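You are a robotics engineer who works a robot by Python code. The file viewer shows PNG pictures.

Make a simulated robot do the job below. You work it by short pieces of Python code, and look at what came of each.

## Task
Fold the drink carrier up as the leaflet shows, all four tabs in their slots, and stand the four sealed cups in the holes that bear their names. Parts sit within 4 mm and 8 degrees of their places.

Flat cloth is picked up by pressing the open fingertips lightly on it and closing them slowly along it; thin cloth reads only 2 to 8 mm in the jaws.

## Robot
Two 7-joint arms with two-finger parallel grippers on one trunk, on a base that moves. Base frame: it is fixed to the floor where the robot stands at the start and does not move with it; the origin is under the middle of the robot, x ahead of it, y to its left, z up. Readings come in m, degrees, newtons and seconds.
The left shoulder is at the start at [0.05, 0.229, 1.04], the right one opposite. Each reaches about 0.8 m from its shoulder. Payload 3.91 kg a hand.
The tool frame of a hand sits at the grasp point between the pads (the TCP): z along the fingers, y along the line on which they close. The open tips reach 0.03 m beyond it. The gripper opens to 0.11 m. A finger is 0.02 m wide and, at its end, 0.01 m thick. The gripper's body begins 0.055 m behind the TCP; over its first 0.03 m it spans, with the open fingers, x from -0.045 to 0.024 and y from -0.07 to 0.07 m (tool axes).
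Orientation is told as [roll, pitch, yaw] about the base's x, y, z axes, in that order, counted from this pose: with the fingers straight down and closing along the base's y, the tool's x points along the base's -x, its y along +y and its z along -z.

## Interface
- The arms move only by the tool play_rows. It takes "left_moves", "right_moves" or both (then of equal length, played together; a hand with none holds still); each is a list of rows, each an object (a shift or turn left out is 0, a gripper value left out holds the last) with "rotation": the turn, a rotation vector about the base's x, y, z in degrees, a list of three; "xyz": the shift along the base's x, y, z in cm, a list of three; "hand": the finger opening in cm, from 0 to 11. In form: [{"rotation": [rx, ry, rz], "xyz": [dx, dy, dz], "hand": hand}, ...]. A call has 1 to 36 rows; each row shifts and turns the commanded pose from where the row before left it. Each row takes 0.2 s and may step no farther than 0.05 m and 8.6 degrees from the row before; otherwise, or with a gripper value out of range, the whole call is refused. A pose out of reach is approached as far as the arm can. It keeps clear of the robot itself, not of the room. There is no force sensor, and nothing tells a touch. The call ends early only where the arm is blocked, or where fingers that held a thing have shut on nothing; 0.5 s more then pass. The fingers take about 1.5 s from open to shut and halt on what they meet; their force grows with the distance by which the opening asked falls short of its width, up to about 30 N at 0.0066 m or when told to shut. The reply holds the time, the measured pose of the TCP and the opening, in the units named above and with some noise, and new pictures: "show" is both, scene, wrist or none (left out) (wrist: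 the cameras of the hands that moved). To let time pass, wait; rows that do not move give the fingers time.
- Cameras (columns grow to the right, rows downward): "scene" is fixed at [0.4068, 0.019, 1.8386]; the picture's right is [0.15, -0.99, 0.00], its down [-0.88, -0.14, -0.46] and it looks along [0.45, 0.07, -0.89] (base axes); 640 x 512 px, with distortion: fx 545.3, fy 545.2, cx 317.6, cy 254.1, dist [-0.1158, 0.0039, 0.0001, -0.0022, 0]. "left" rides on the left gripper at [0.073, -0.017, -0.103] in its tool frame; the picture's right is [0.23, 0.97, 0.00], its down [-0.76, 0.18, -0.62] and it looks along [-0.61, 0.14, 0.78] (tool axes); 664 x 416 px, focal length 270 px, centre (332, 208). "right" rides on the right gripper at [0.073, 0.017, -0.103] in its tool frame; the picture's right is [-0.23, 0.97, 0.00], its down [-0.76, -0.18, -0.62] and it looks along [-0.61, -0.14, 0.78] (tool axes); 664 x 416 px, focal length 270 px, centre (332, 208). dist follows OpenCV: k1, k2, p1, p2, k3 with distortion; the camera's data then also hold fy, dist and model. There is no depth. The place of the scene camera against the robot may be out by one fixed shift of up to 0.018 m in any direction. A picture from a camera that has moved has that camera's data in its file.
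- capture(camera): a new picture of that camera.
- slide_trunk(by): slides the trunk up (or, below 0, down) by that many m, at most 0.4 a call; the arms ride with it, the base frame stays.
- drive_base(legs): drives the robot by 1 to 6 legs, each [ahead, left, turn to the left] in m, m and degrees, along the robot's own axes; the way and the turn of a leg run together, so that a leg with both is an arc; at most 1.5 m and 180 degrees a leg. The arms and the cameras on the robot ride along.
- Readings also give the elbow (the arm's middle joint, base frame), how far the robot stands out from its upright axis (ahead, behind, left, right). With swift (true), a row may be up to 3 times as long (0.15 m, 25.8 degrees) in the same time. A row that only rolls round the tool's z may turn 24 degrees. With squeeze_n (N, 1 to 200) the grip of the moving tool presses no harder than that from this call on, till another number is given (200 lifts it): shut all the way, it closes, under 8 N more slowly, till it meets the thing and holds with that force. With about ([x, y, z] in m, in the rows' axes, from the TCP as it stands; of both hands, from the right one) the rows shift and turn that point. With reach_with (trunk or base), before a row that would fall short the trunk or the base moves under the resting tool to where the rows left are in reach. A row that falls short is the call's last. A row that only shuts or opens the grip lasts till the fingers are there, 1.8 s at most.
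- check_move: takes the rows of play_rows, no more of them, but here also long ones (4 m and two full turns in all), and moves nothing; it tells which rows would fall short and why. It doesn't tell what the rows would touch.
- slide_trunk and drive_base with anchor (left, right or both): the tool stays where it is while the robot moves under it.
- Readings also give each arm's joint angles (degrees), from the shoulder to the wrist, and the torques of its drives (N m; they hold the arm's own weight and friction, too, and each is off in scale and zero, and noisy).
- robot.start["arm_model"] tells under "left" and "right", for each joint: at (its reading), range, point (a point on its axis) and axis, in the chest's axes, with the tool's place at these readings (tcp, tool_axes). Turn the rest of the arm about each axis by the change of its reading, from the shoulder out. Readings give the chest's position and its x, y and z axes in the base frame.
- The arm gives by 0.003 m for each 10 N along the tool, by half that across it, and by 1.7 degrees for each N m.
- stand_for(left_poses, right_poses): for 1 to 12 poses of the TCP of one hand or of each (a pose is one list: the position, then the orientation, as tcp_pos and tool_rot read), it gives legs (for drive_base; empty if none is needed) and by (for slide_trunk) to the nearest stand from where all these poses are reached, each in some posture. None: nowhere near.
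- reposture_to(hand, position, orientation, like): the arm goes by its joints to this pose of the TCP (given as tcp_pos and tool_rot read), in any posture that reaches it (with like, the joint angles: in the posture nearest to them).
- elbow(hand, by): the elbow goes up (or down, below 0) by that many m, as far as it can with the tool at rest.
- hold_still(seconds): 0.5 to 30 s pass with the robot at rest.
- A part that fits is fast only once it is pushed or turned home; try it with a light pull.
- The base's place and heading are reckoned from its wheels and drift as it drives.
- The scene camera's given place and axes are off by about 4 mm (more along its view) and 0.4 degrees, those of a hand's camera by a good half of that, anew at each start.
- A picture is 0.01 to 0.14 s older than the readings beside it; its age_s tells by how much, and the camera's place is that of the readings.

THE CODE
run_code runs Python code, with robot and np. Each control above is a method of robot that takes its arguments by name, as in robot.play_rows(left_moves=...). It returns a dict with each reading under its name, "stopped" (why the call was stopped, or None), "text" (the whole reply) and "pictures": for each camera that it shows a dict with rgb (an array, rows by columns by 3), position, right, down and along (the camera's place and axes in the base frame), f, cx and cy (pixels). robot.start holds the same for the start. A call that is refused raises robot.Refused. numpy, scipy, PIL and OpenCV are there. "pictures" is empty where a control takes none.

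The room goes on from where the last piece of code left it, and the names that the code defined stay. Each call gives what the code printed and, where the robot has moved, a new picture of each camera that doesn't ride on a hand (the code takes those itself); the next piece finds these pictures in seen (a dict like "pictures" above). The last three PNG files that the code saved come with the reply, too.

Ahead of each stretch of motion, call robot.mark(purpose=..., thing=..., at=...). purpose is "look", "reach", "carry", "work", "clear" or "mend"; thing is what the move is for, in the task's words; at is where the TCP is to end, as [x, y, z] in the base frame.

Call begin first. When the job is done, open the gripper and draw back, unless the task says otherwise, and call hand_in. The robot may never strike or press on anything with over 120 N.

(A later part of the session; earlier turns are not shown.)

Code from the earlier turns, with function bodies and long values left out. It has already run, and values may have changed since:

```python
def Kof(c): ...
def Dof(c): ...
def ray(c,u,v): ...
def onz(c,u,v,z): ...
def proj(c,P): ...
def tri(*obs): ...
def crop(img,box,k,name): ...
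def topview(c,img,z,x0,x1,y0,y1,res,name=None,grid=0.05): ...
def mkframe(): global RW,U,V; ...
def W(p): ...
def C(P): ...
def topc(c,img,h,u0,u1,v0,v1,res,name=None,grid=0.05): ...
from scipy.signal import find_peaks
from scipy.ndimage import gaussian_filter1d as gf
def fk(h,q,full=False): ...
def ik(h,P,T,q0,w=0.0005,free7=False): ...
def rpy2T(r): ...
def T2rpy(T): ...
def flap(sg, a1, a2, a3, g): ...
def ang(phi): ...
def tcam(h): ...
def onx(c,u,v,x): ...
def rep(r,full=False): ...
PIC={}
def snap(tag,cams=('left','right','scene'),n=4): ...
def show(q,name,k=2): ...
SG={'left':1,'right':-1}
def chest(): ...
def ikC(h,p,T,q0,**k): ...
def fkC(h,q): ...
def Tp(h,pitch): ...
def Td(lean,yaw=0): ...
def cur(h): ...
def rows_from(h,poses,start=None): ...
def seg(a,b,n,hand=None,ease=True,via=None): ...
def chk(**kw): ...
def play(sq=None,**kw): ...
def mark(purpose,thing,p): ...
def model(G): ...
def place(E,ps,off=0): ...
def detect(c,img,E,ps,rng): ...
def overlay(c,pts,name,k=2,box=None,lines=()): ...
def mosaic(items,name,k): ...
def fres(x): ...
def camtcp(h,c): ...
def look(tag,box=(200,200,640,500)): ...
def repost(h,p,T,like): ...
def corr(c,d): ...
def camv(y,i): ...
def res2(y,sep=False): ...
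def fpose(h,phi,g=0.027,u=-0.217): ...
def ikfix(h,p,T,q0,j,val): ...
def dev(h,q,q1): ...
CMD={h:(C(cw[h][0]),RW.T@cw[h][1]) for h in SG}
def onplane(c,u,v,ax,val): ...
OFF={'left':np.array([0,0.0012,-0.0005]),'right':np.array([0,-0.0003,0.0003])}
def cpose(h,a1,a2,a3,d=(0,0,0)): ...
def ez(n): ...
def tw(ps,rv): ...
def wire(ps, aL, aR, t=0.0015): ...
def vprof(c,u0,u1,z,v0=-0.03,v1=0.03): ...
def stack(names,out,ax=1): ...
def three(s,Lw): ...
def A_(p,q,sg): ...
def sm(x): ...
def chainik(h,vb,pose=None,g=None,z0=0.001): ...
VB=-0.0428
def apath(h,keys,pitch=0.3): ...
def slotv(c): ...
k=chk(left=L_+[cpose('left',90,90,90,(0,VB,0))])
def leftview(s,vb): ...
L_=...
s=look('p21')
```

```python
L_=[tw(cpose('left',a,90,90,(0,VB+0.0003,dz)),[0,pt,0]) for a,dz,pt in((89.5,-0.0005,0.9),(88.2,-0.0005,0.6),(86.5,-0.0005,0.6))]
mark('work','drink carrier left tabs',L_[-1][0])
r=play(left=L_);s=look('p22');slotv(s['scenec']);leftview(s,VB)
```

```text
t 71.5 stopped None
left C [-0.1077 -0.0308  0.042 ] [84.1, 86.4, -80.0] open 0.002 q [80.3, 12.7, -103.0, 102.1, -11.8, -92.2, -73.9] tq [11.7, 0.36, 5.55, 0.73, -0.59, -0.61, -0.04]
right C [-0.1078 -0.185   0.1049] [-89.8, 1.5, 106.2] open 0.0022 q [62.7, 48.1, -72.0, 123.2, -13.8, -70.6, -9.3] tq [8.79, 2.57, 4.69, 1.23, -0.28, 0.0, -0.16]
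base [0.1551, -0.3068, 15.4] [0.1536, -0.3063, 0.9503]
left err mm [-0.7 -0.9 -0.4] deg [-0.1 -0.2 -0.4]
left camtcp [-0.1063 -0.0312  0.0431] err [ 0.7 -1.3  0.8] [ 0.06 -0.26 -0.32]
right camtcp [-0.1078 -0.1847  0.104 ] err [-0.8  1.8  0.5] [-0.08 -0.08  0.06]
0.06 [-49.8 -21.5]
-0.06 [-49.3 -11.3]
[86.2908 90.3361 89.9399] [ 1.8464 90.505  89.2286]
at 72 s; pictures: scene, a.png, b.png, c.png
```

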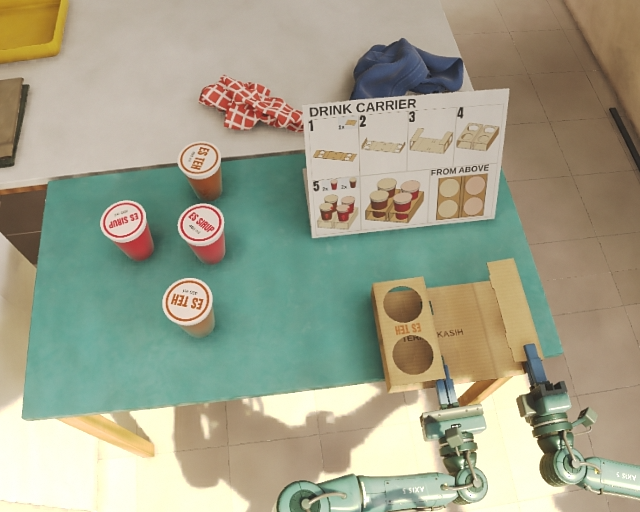

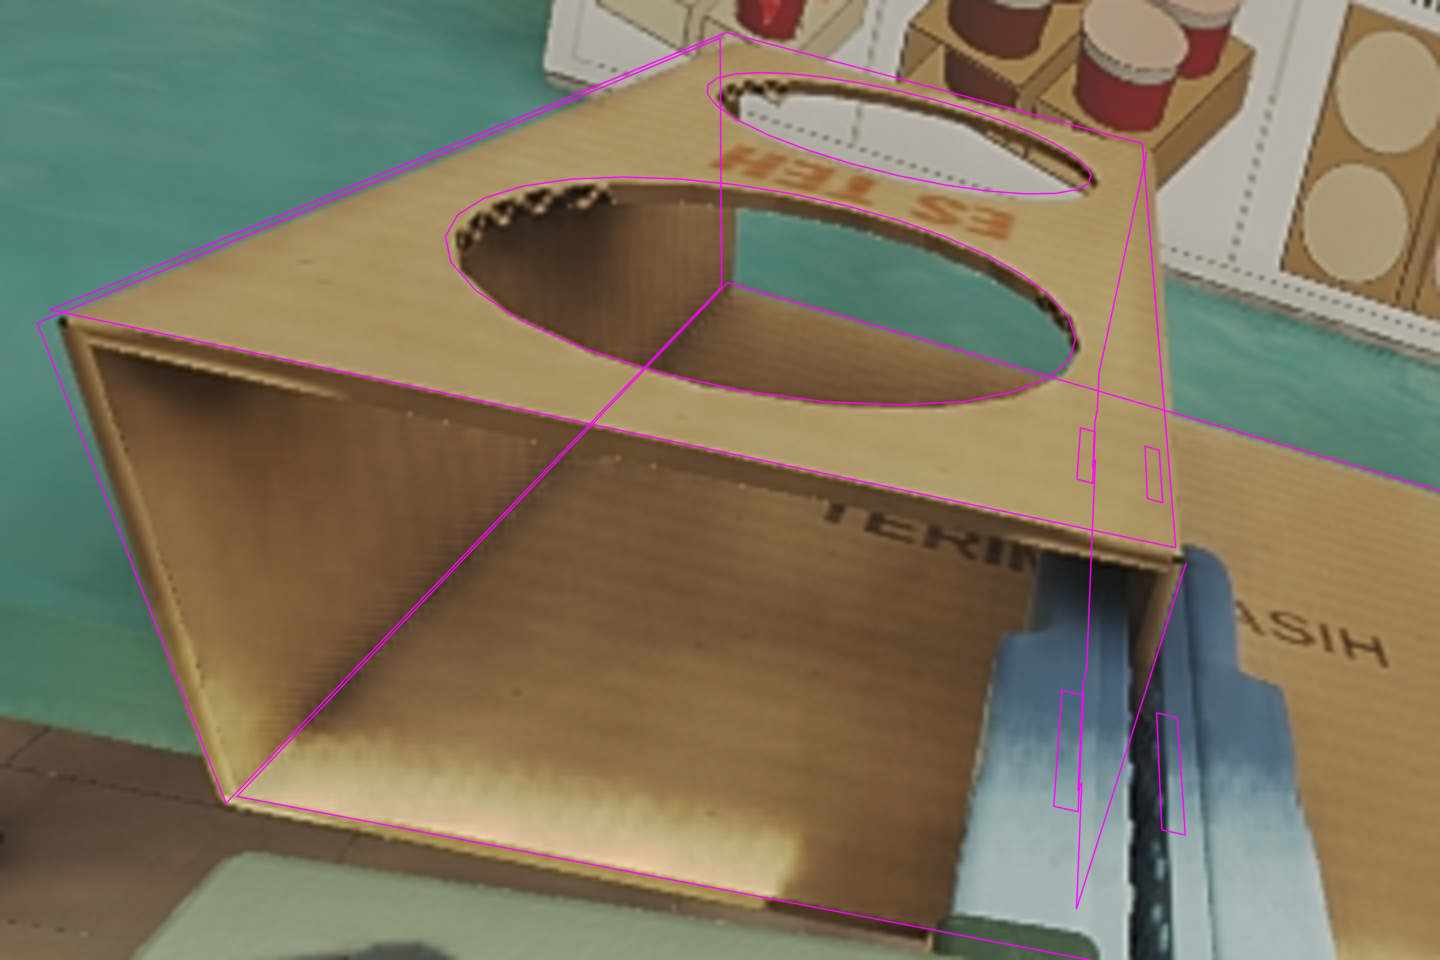

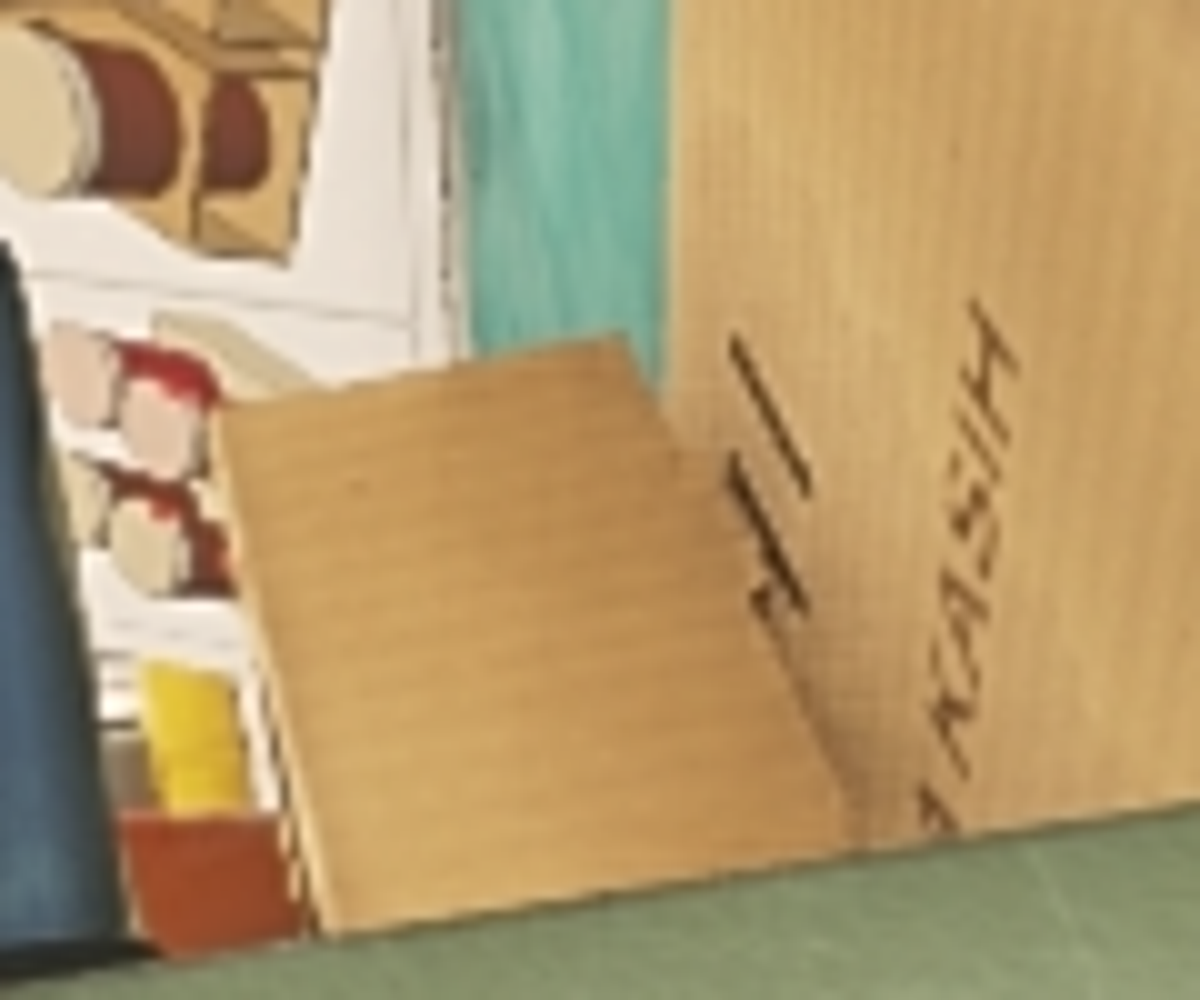

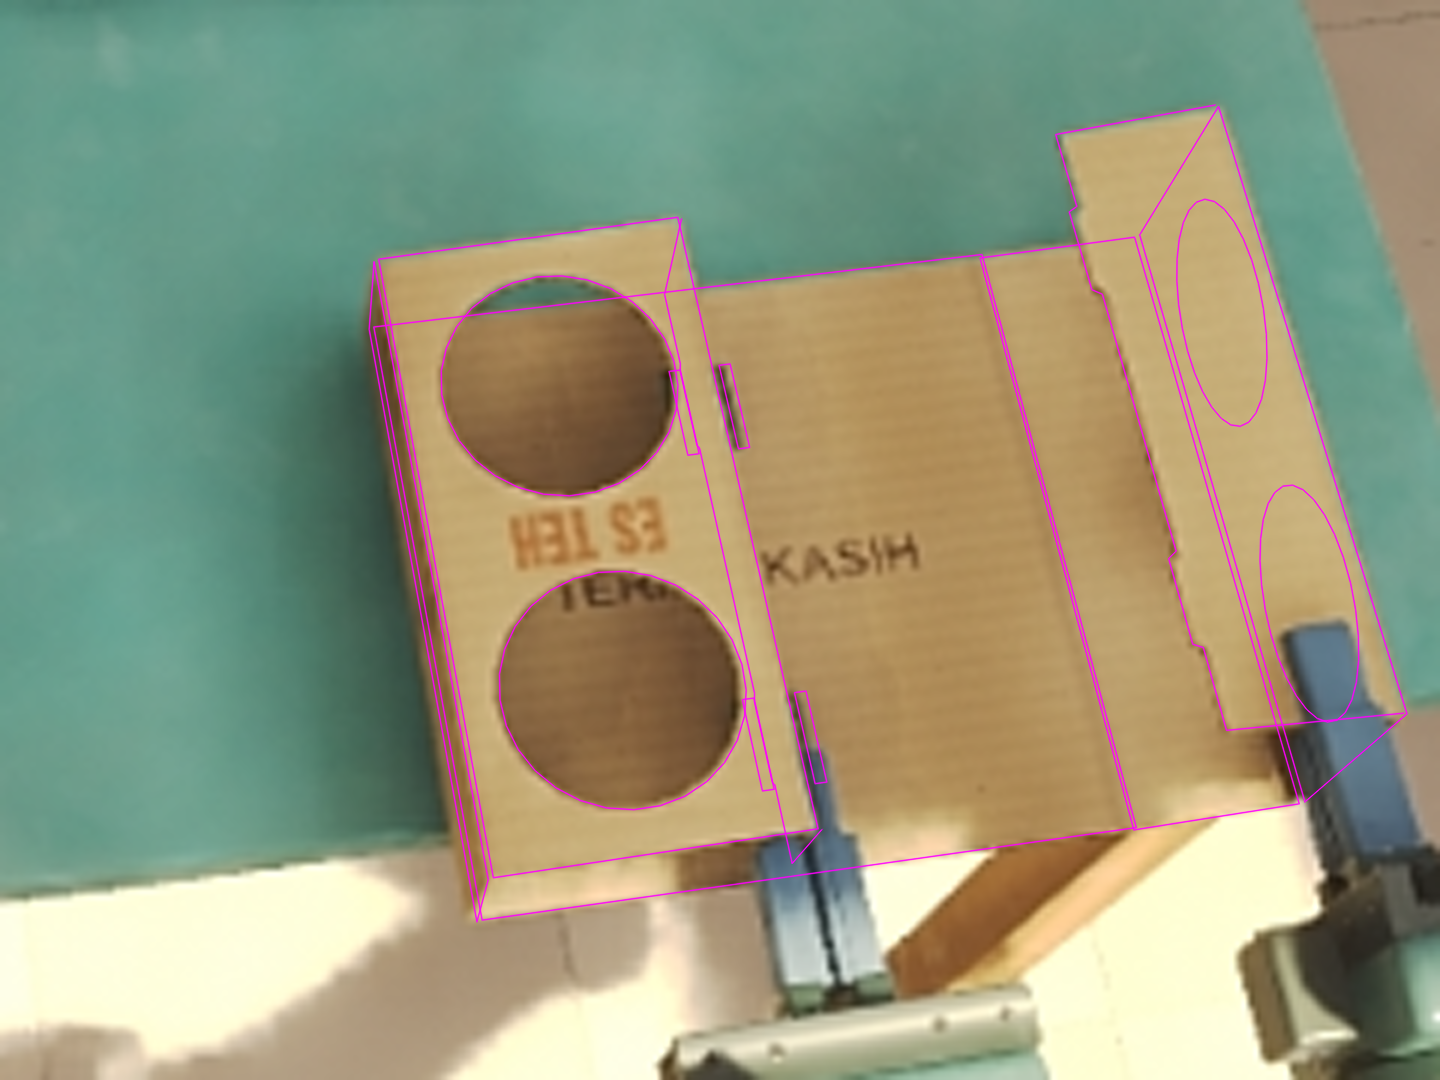

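```python
VB=-0.0408;L_=[];R_=[]
for e in ez(8):
    L_.append(tw(cpose('left',86.5-9*sm(e/0.5),90,90,(0.06*e,VB-0.0017*(1-e),-0.0005)),[0,0.5,0]))
    R_.append((CMD['right'][0]+[0.06*e,0.001*e,0],CMD['right'][1],None))
k=chk(left=L_,right=R_)
if 'every row' in k['text']:
    mark('work','drink carrier left tabs',L_[-1][0])
    r=play(left=L_,right=R_);s=look('p23');UB=0.06
    def slotv(c):
        o=[]
        for u in(0.06,-0.06):
            vs,p=vprof(c,UB+u-.011,UB+u+.011,0.002,-0.09,0.03);pk,_=find_peaks(-gf(p,6),prominence=20);print(u,(vs[pk]*1000).round(1));o+=list(vs[pk])
        return o
    def leftview(s,vb):
        aL,aR=[chainik(h,vb,camtcp(h,s[h]),z0=0) for h in SG];print(aL,aR)
        Lw=wire(np.array([UB-0.001,vb,0.0,0,0,0]),aL,aR)
        overlay(s['leftc'],[],'a.png',4,(50,20,410,260),Lw);crop(s['right']['rgb']*1.3,(360,150,480,250),10,'b.png');overlay(s['scenec'],[],'c.png',6,(300,210,540,390),Lw)
    slotv(s['scenec']);leftview(s,VB)
```

```text
every row is in reach
t 73.5 stopped None
left C [-0.0476 -0.0212  0.0589] [87.9, 77.3, -75.8] open 0.002 q [80.2, 13.7, -97.9, 92.3, -11.2, -80.7, -67.6] tq [13.7, -0.13, 5.71, 0.12, -0.76, -0.63, -0.09]
right C [-0.0481 -0.1864  0.1041] [-89.8, 1.4, 106.4] open 0.0022 q [65.8, 43.1, -72.1, 109.8, -12.4, -62.4, -9.1] tq [10.88, 1.73, 4.97, 1.41, -0.25, -0.04, -0.2]
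base [0.1551, -0.3069, 15.4] [0.1536, -0.3063, 0.9498]
left err mm [-0.6 -0.8  1.5] deg [-0.2 -0.  -0.1]
right err mm [-1.1 -0.9  0.6] deg [ 0.1 -0.1  0.1]
left camtcp [-0.0479 -0.0212  0.0568] err [-0.9 -0.9 -0.6] [-0.06 -0.19 -0.13]
right camtcp [-0.0472 -0.1858  0.1043] err [-0.2 -0.3  0.8] [-0.1  -0.1   0.01]
0.06 []
-0.06 [-41.]
[77.017  90.7802 89.6471] [ 3.0746 87.4798 91.0413]
at 74 s; pictures: scene, a.png, b.png, c.png
```

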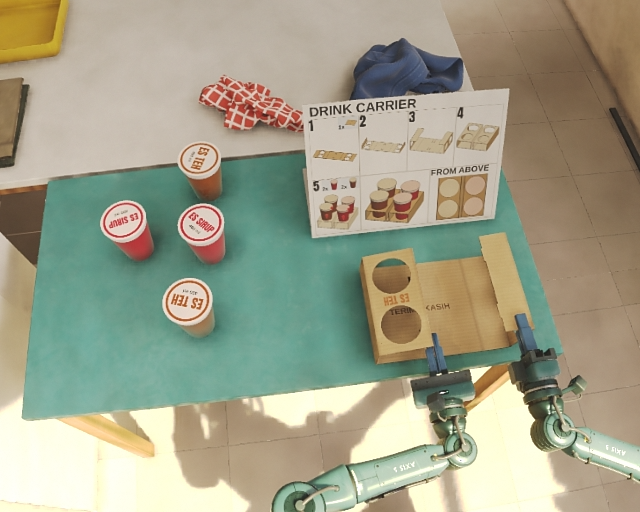

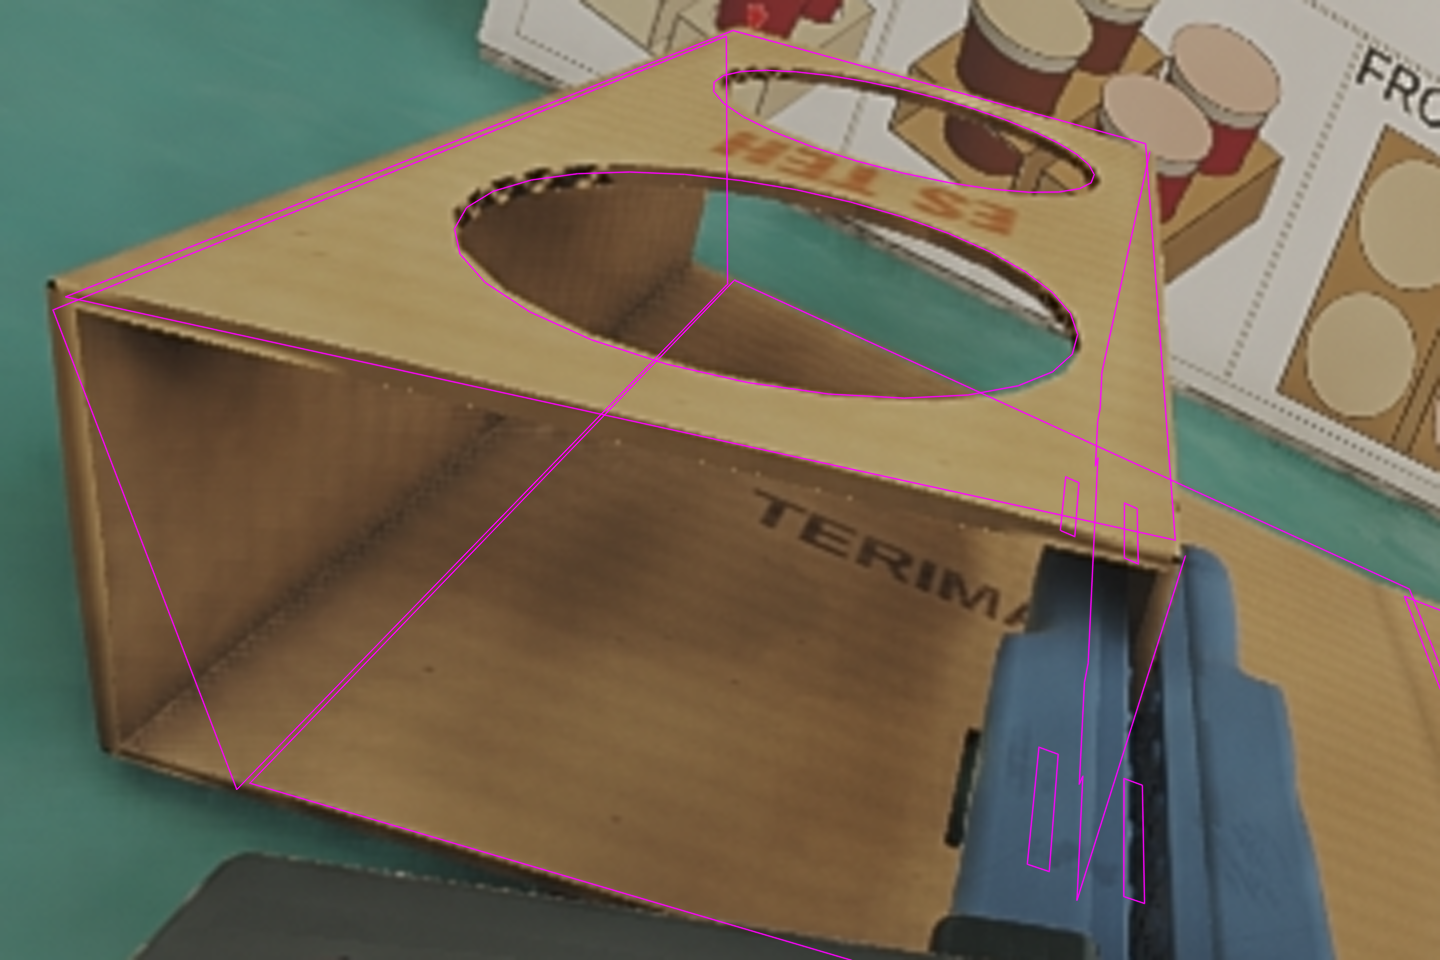

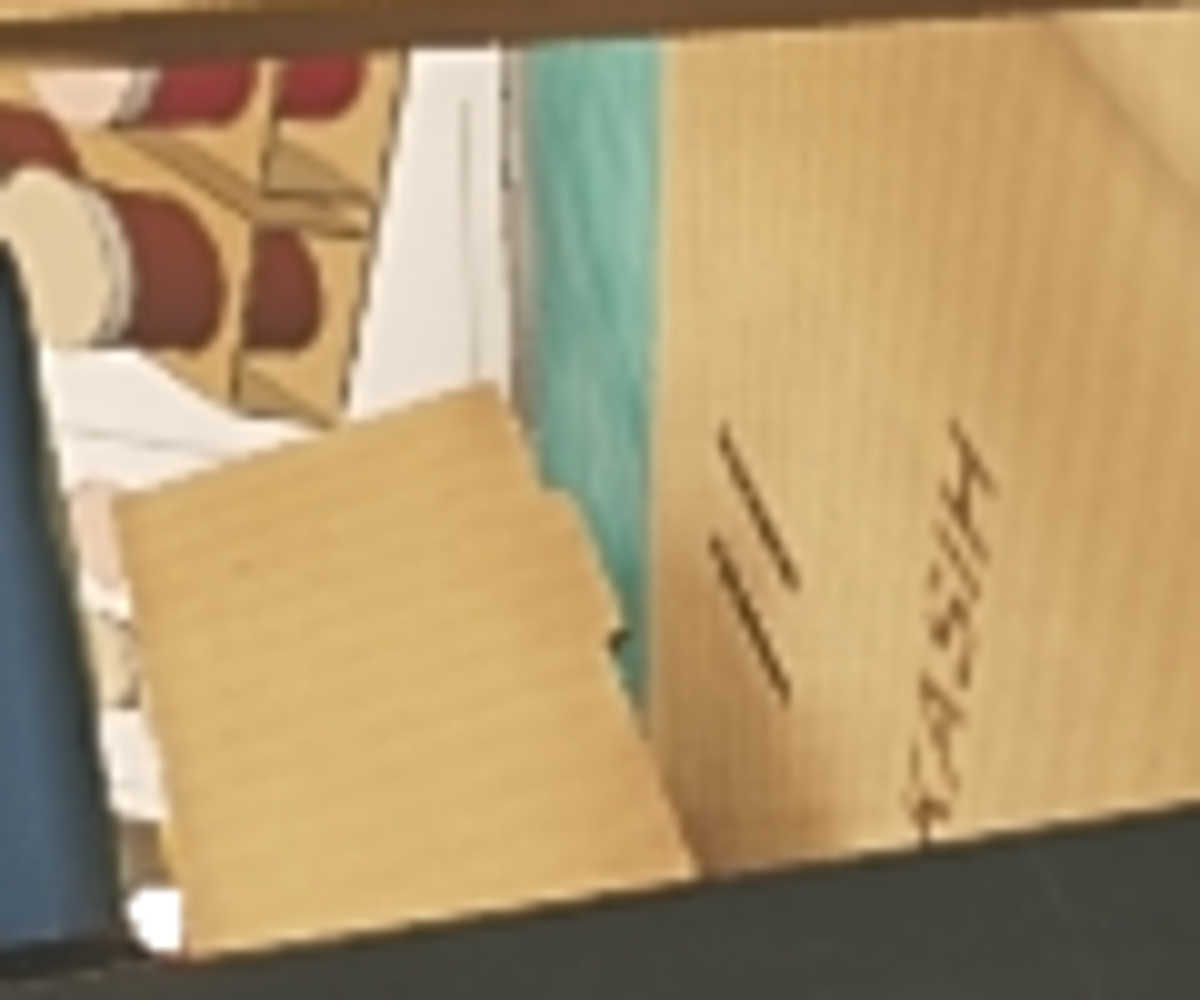

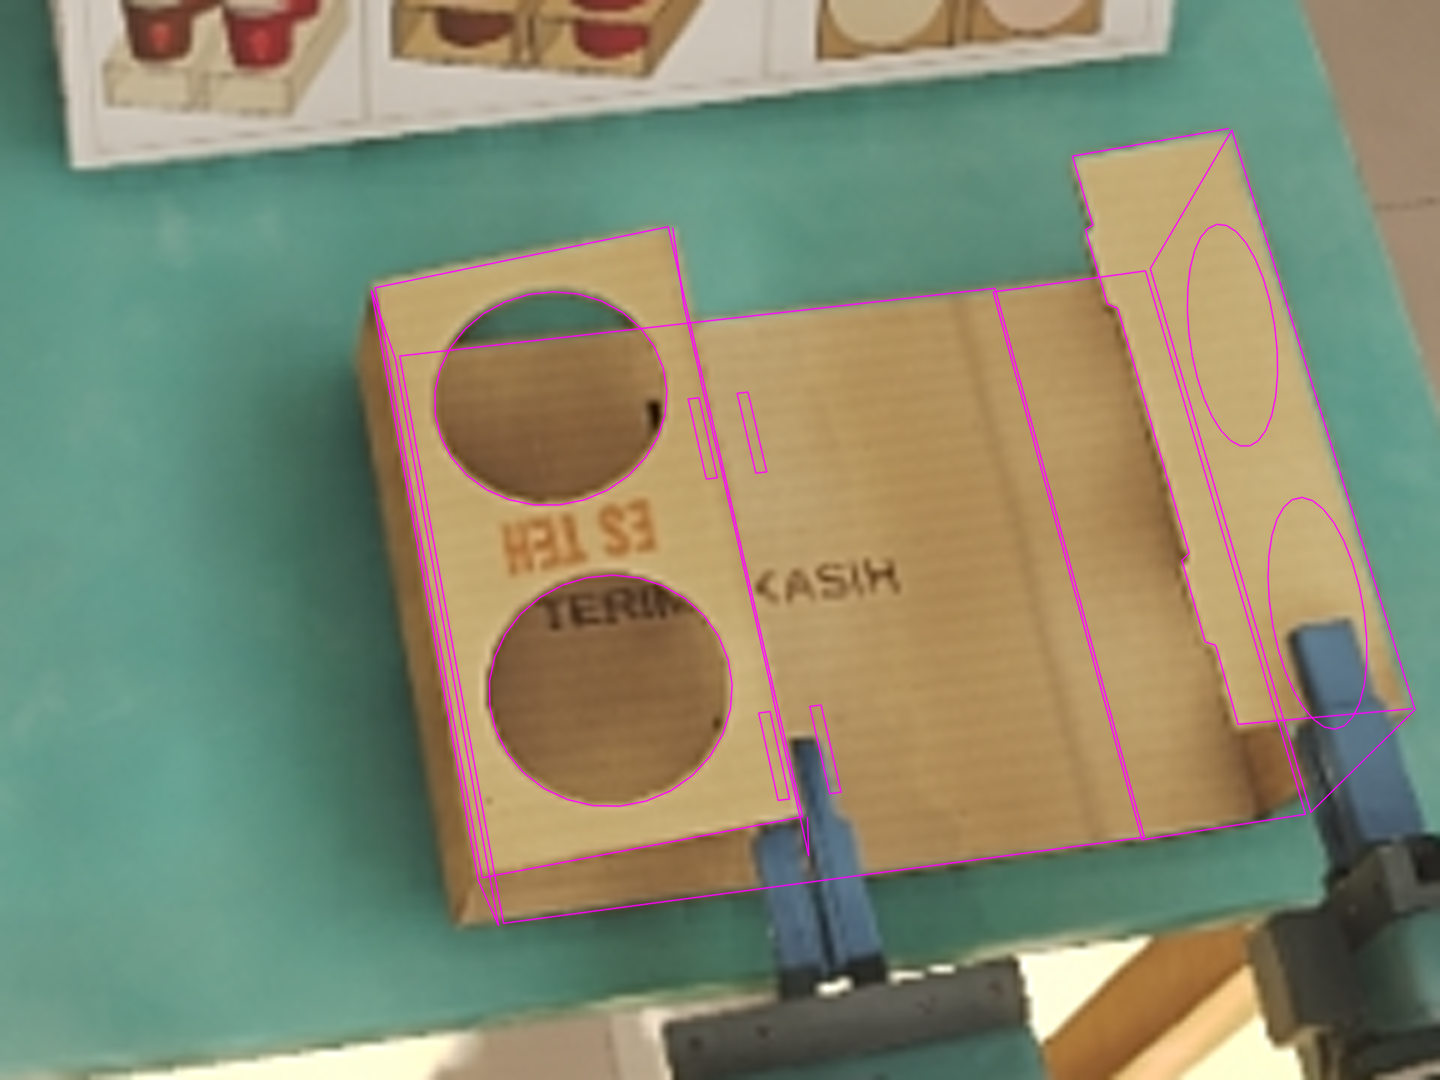

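```python
def meas(k,pts,ub):
    c=PIC[k]['leftc'];P=[onplane(c,50+a/4-.5,20+b/4-.5,0,ub-0.1052) for a,b in pts]
    T=camtcp('left',PIC[k]['left'])[1];fl=A_([0,0,0],-T[:,0],1)%360
    b1,b2=A_(P[2],P[1],1),A_(P[1],P[0],1)%360
    print(k,(np.array(P)[:,1:].ravel()*1000).round(1),'len',np.linalg.norm(P[0]-P[1]).round(4),np.linalg.norm(P[1]-P[2]).round(4),'wall %.1f a2 %.1f a3 %.1f'%(b1,b2-b1,fl-b2))
meas('p19',[(1168,562),(78,333),(240,800)],-0.0008)
meas('p20',[(1168,562),(78,335),(238,799)],-0.0008)
meas('p21',[(1168,565),(78,335),(238,799)],-0.0008)
meas('p22',[(1168,565),(75,331),(232,795)],-0.0008)
meas('p23',[(1168,565),(62,295),(114,745)],0.0592)
show(s['right'],'b.png');show(s['left'],'a.png')
for k,pts,u in(('p18',[(646,313),(1174,199),(1126,380)],-0.1052),):
    print([onplane(PIC[k]['rightc'],a/2-.25,b/2-.25,0,u) for a,b in pts])
```

```text
p19 [-23.2  72.7  76.7  56.7  68.2   0.3] len 0.1012 0.0571 wall 81.4 a2 89.4 a3 90.0
p20 [-32.2  60.2  69.4  56.5  68.1  -0.4] len 0.1017 0.0569 wall 88.7 a2 89.3 a3 90.0
p21 [-33.3  57.1  67.5  57.6  68.7   0.7] len 0.1009 0.0569 wall 91.1 a2 89.1 a3 89.8
p22 [-29.7  64.2  70.5  58.8  68.7   2.4] len 0.1003 0.0565 wall 88.2 a2 88.8 a3 89.6
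p23 [-16.9  76.5  83.8  57.9  84.4   1. ] len 0.1023 0.0569 wall 90.7 a2 78.8 a3 87.9
[array([-0.1052, -0.2061,  0.1055]), array([-0.1052, -0.2093,  0.0033]), array([-0.1052, -0.1662, -0.0015])]
at 74 s; pictures: b.png, a.png
```

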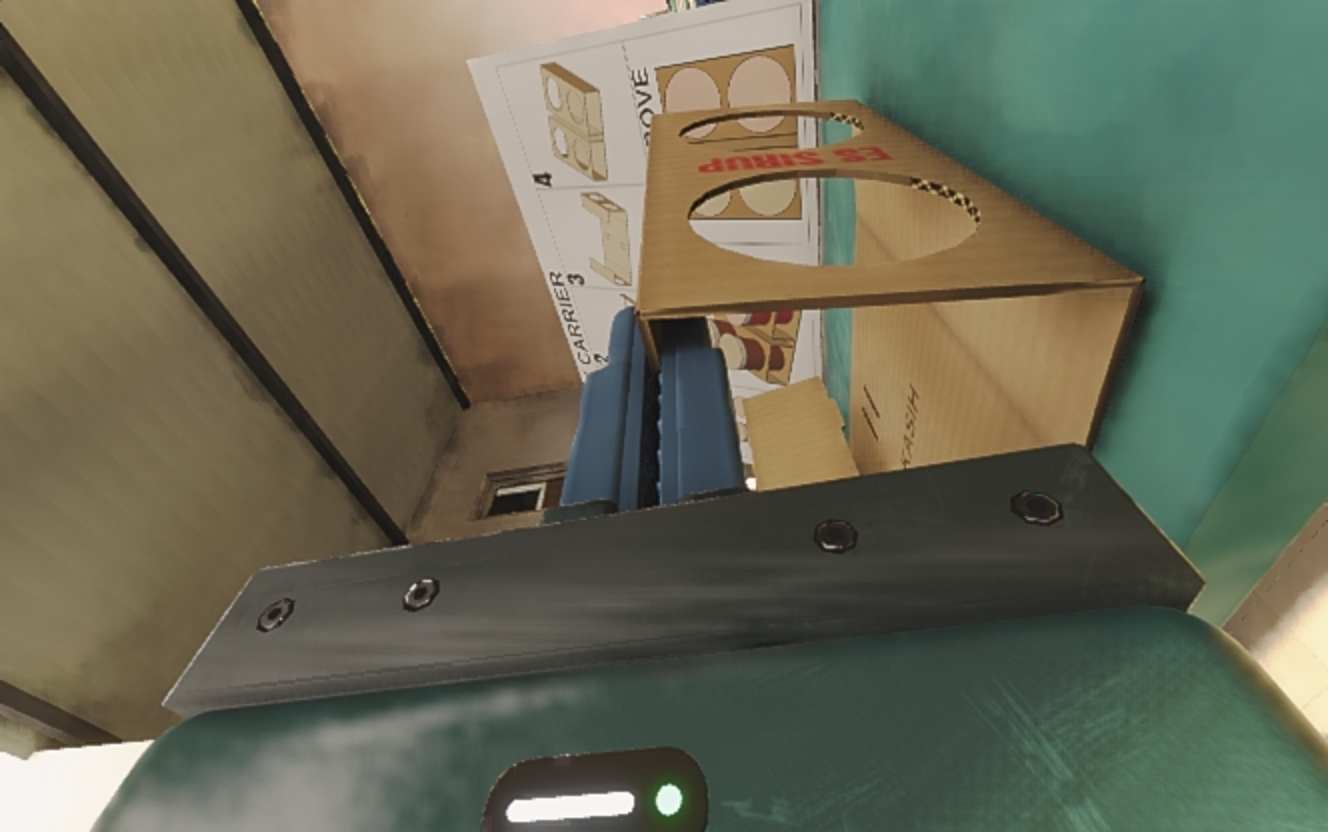

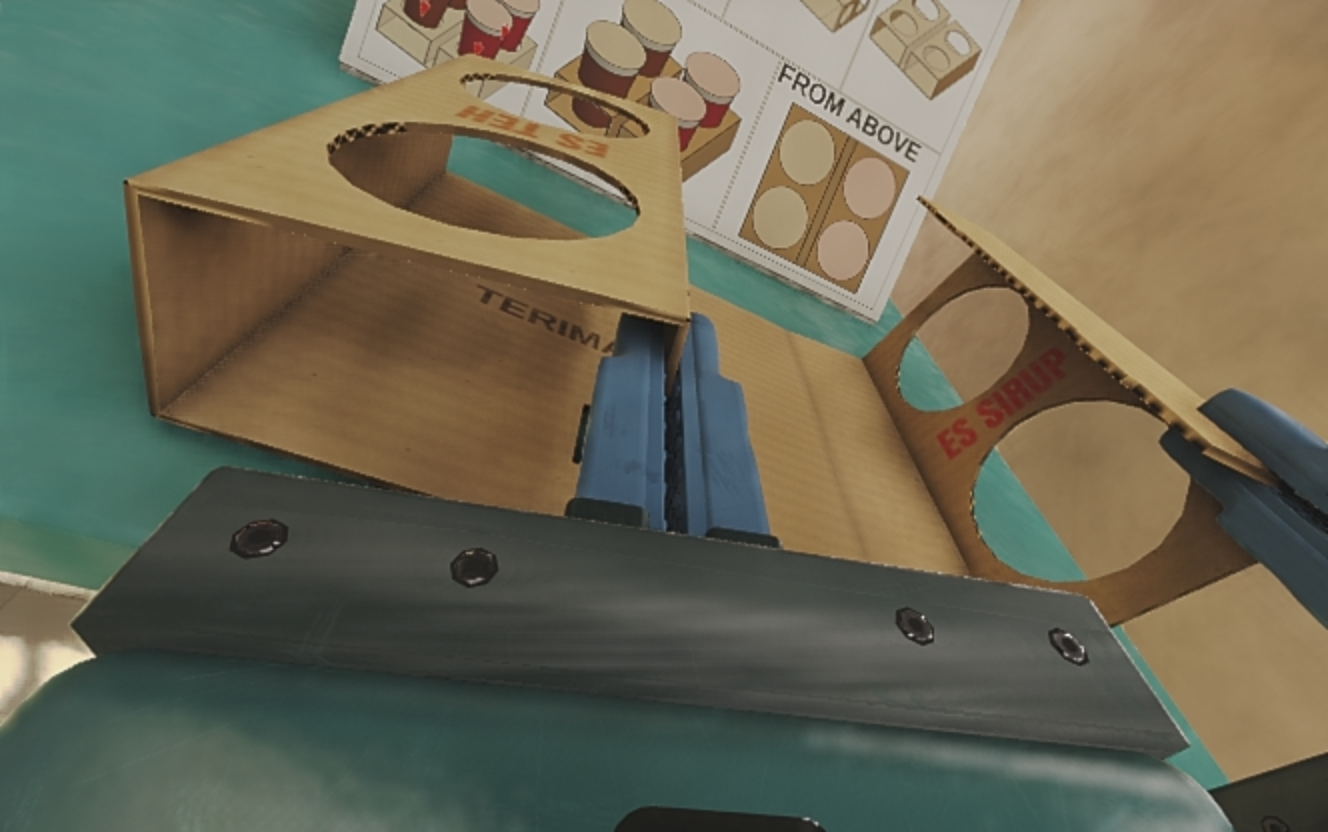

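```python
VB=-0.0262;UG=-0.047;Z0=0.0005
a0=chainik('left',VB,(CMD['left'][0]-OFF['left'],CMD['left'][1]),z0=0);print(a0,chainik('right',VB,camtcp('right',s['right']),z0=0))
L_=apath('left',[a0,((69,a0[1],a0[2]),5),((69,90,90),3),((78,90,90),2)],0.4)
print(np.array([p[0] for p in L_]))
k=chk(left=L_)
if 'every row' in k['text']:
    mark('mend','drink carrier left creases',L_[-1][0])
    r=play(left=L_);s=look('p24');slotv(s['scenec']);leftview(s,VB)
```

```text
[91.8405 76.1466 89.5124] [ 3.9826 78.2993 99.3137]
[[-0.047  -0.0167  0.0637]
 [-0.047  -0.0105  0.0726]
 [-0.047  -0.0028  0.0817]
 [-0.047   0.0048  0.0893]
 [-0.047   0.0104  0.094 ]
 [-0.047   0.0078  0.087 ]
 [-0.047   0.0051  0.0771]
 [-0.047   0.0037  0.0698]
 [-0.047  -0.0015  0.0631]
 [-0.047  -0.0062  0.0561]]
every row is in reach
t 75.9 stopped None
left C [-0.0473 -0.0061  0.0551] [88.2, 77.9, -75.8] open 0.002 q [79.9, 16.2, -98.1, 94.0, -11.9, -80.1, -67.8] tq [13.61, 0.41, 5.76, -0.39, -0.7, -0.79, -0.13]
right C [-0.048  -0.1863  0.1038] [-89.7, 1.4, 106.4] open 0.0022 q [65.7, 43.1, -72.1, 109.7, -12.6, -62.4, -8.9] tq [10.83, 1.5, 5.27, 1.47, -0.54, -0.18, -0.21]
base [0.1551, -0.3068, 15.4] [0.1528, -0.3067, 0.9504]
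left err mm [-0.3  0.2 -1. ] deg [-0.1 -0.  -0.4]
left camtcp [-0.0473 -0.0073  0.0561] err [-0.3 -1.1  0. ] [ 0.05  0.03 -0.2 ]
right camtcp [-0.0471 -0.1856  0.104 ] err [-0.1 -0.1  0.5] [-0.03 -0.06 -0.02]
0.06 [-30.9]
-0.06 [-29.6]
[77.7999 90.4433 89.8113] [ 3.6434 78.7862 99.1024]
at 76 s; pictures: scene, a.png, b.png, c.png
```

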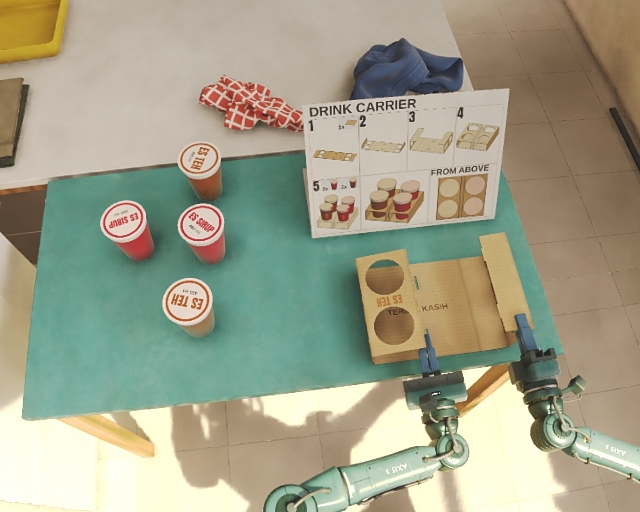

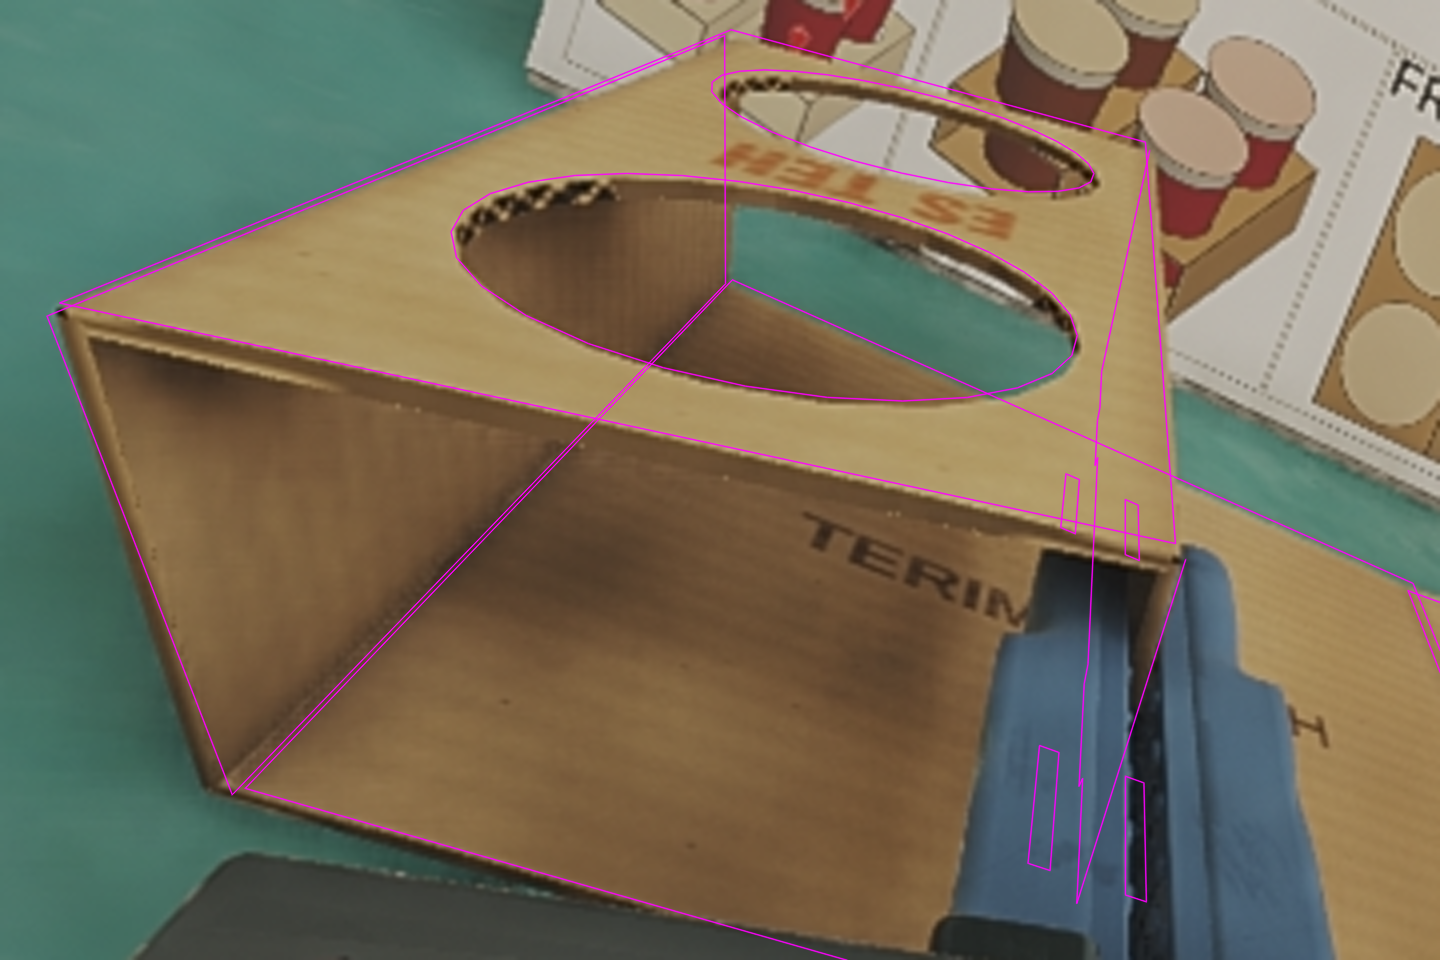

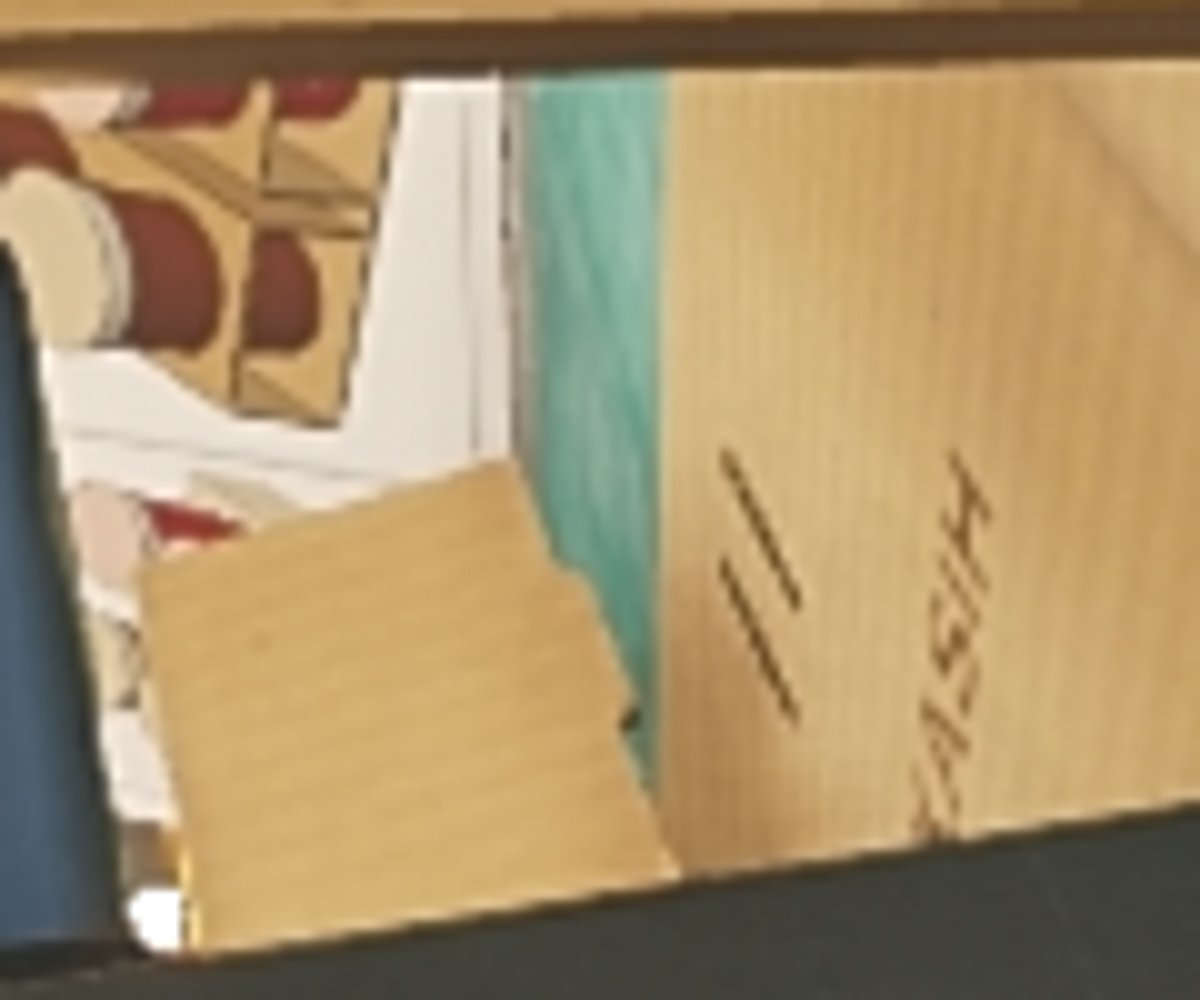

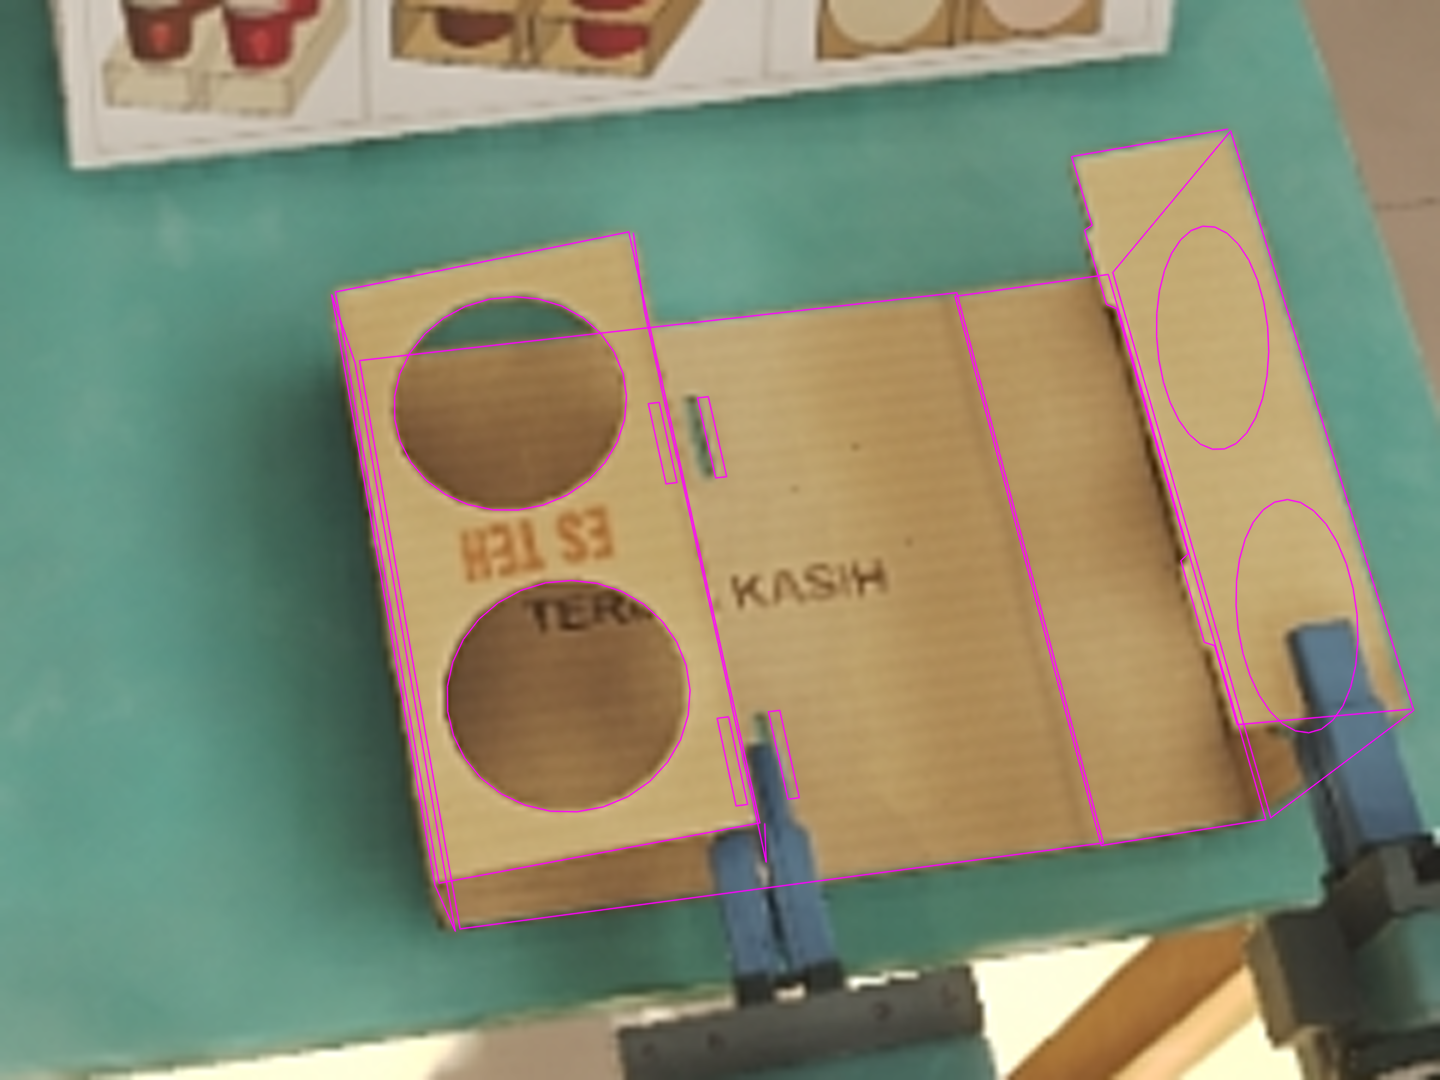

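```python
VB=-0.0216
a0=chainik('left',VB,(CMD['left'][0]-OFF['left'],CMD['left'][1]),z0=0);print(a0)
L_=apath('left',[a0,((81.5,90,90),3)],0.5)
mark('work','drink carrier left tabs',L_[-1][0])
r=play(left=L_);s=look('p25');slotv(s['scenec']);leftview(s,VB)
```

```text
[82.4522 85.9879 89.5596]
t 77.0 stopped None
left C [-0.0468 -0.0053  0.0507] [87.5, 81.4, -76.4] open 0.002 q [80.1, 16.2, -99.4, 93.9, -12.1, -80.1, -69.9] tq [13.09, 0.42, 5.55, -0.53, -0.73, -0.89, -0.12]
right C [-0.048  -0.1861  0.1037] [-89.8, 1.4, 106.4] open 0.0022 q [65.7, 43.1, -72.1, 109.7, -12.6, -62.4, -8.9] tq [10.89, 2.67, 5.48, 1.23, -0.44, -0.01, -0.18]
base [0.1551, -0.3068, 15.4] [0.1529, -0.3067, 0.9504]
left err mm [ 0.2 -0.3  0.3] deg [-0.1 -0.1 -0.3]
left camtcp [-0.0469 -0.0059  0.0503] err [ 0.1 -1.  -0.1] [-0.1  -0.09 -0.21]
right camtcp [-0.0471 -0.1855  0.1039] err [-0.1  0.1  0.5] [-0.02 -0.08  0.02]
0.06 [-26.4]
-0.06 [-25.1]
[81.1978 90.5963 89.6098] [  4.2808  75.5849 101.6512]
at 77 s; pictures: scene, a.png, b.png, c.png
```

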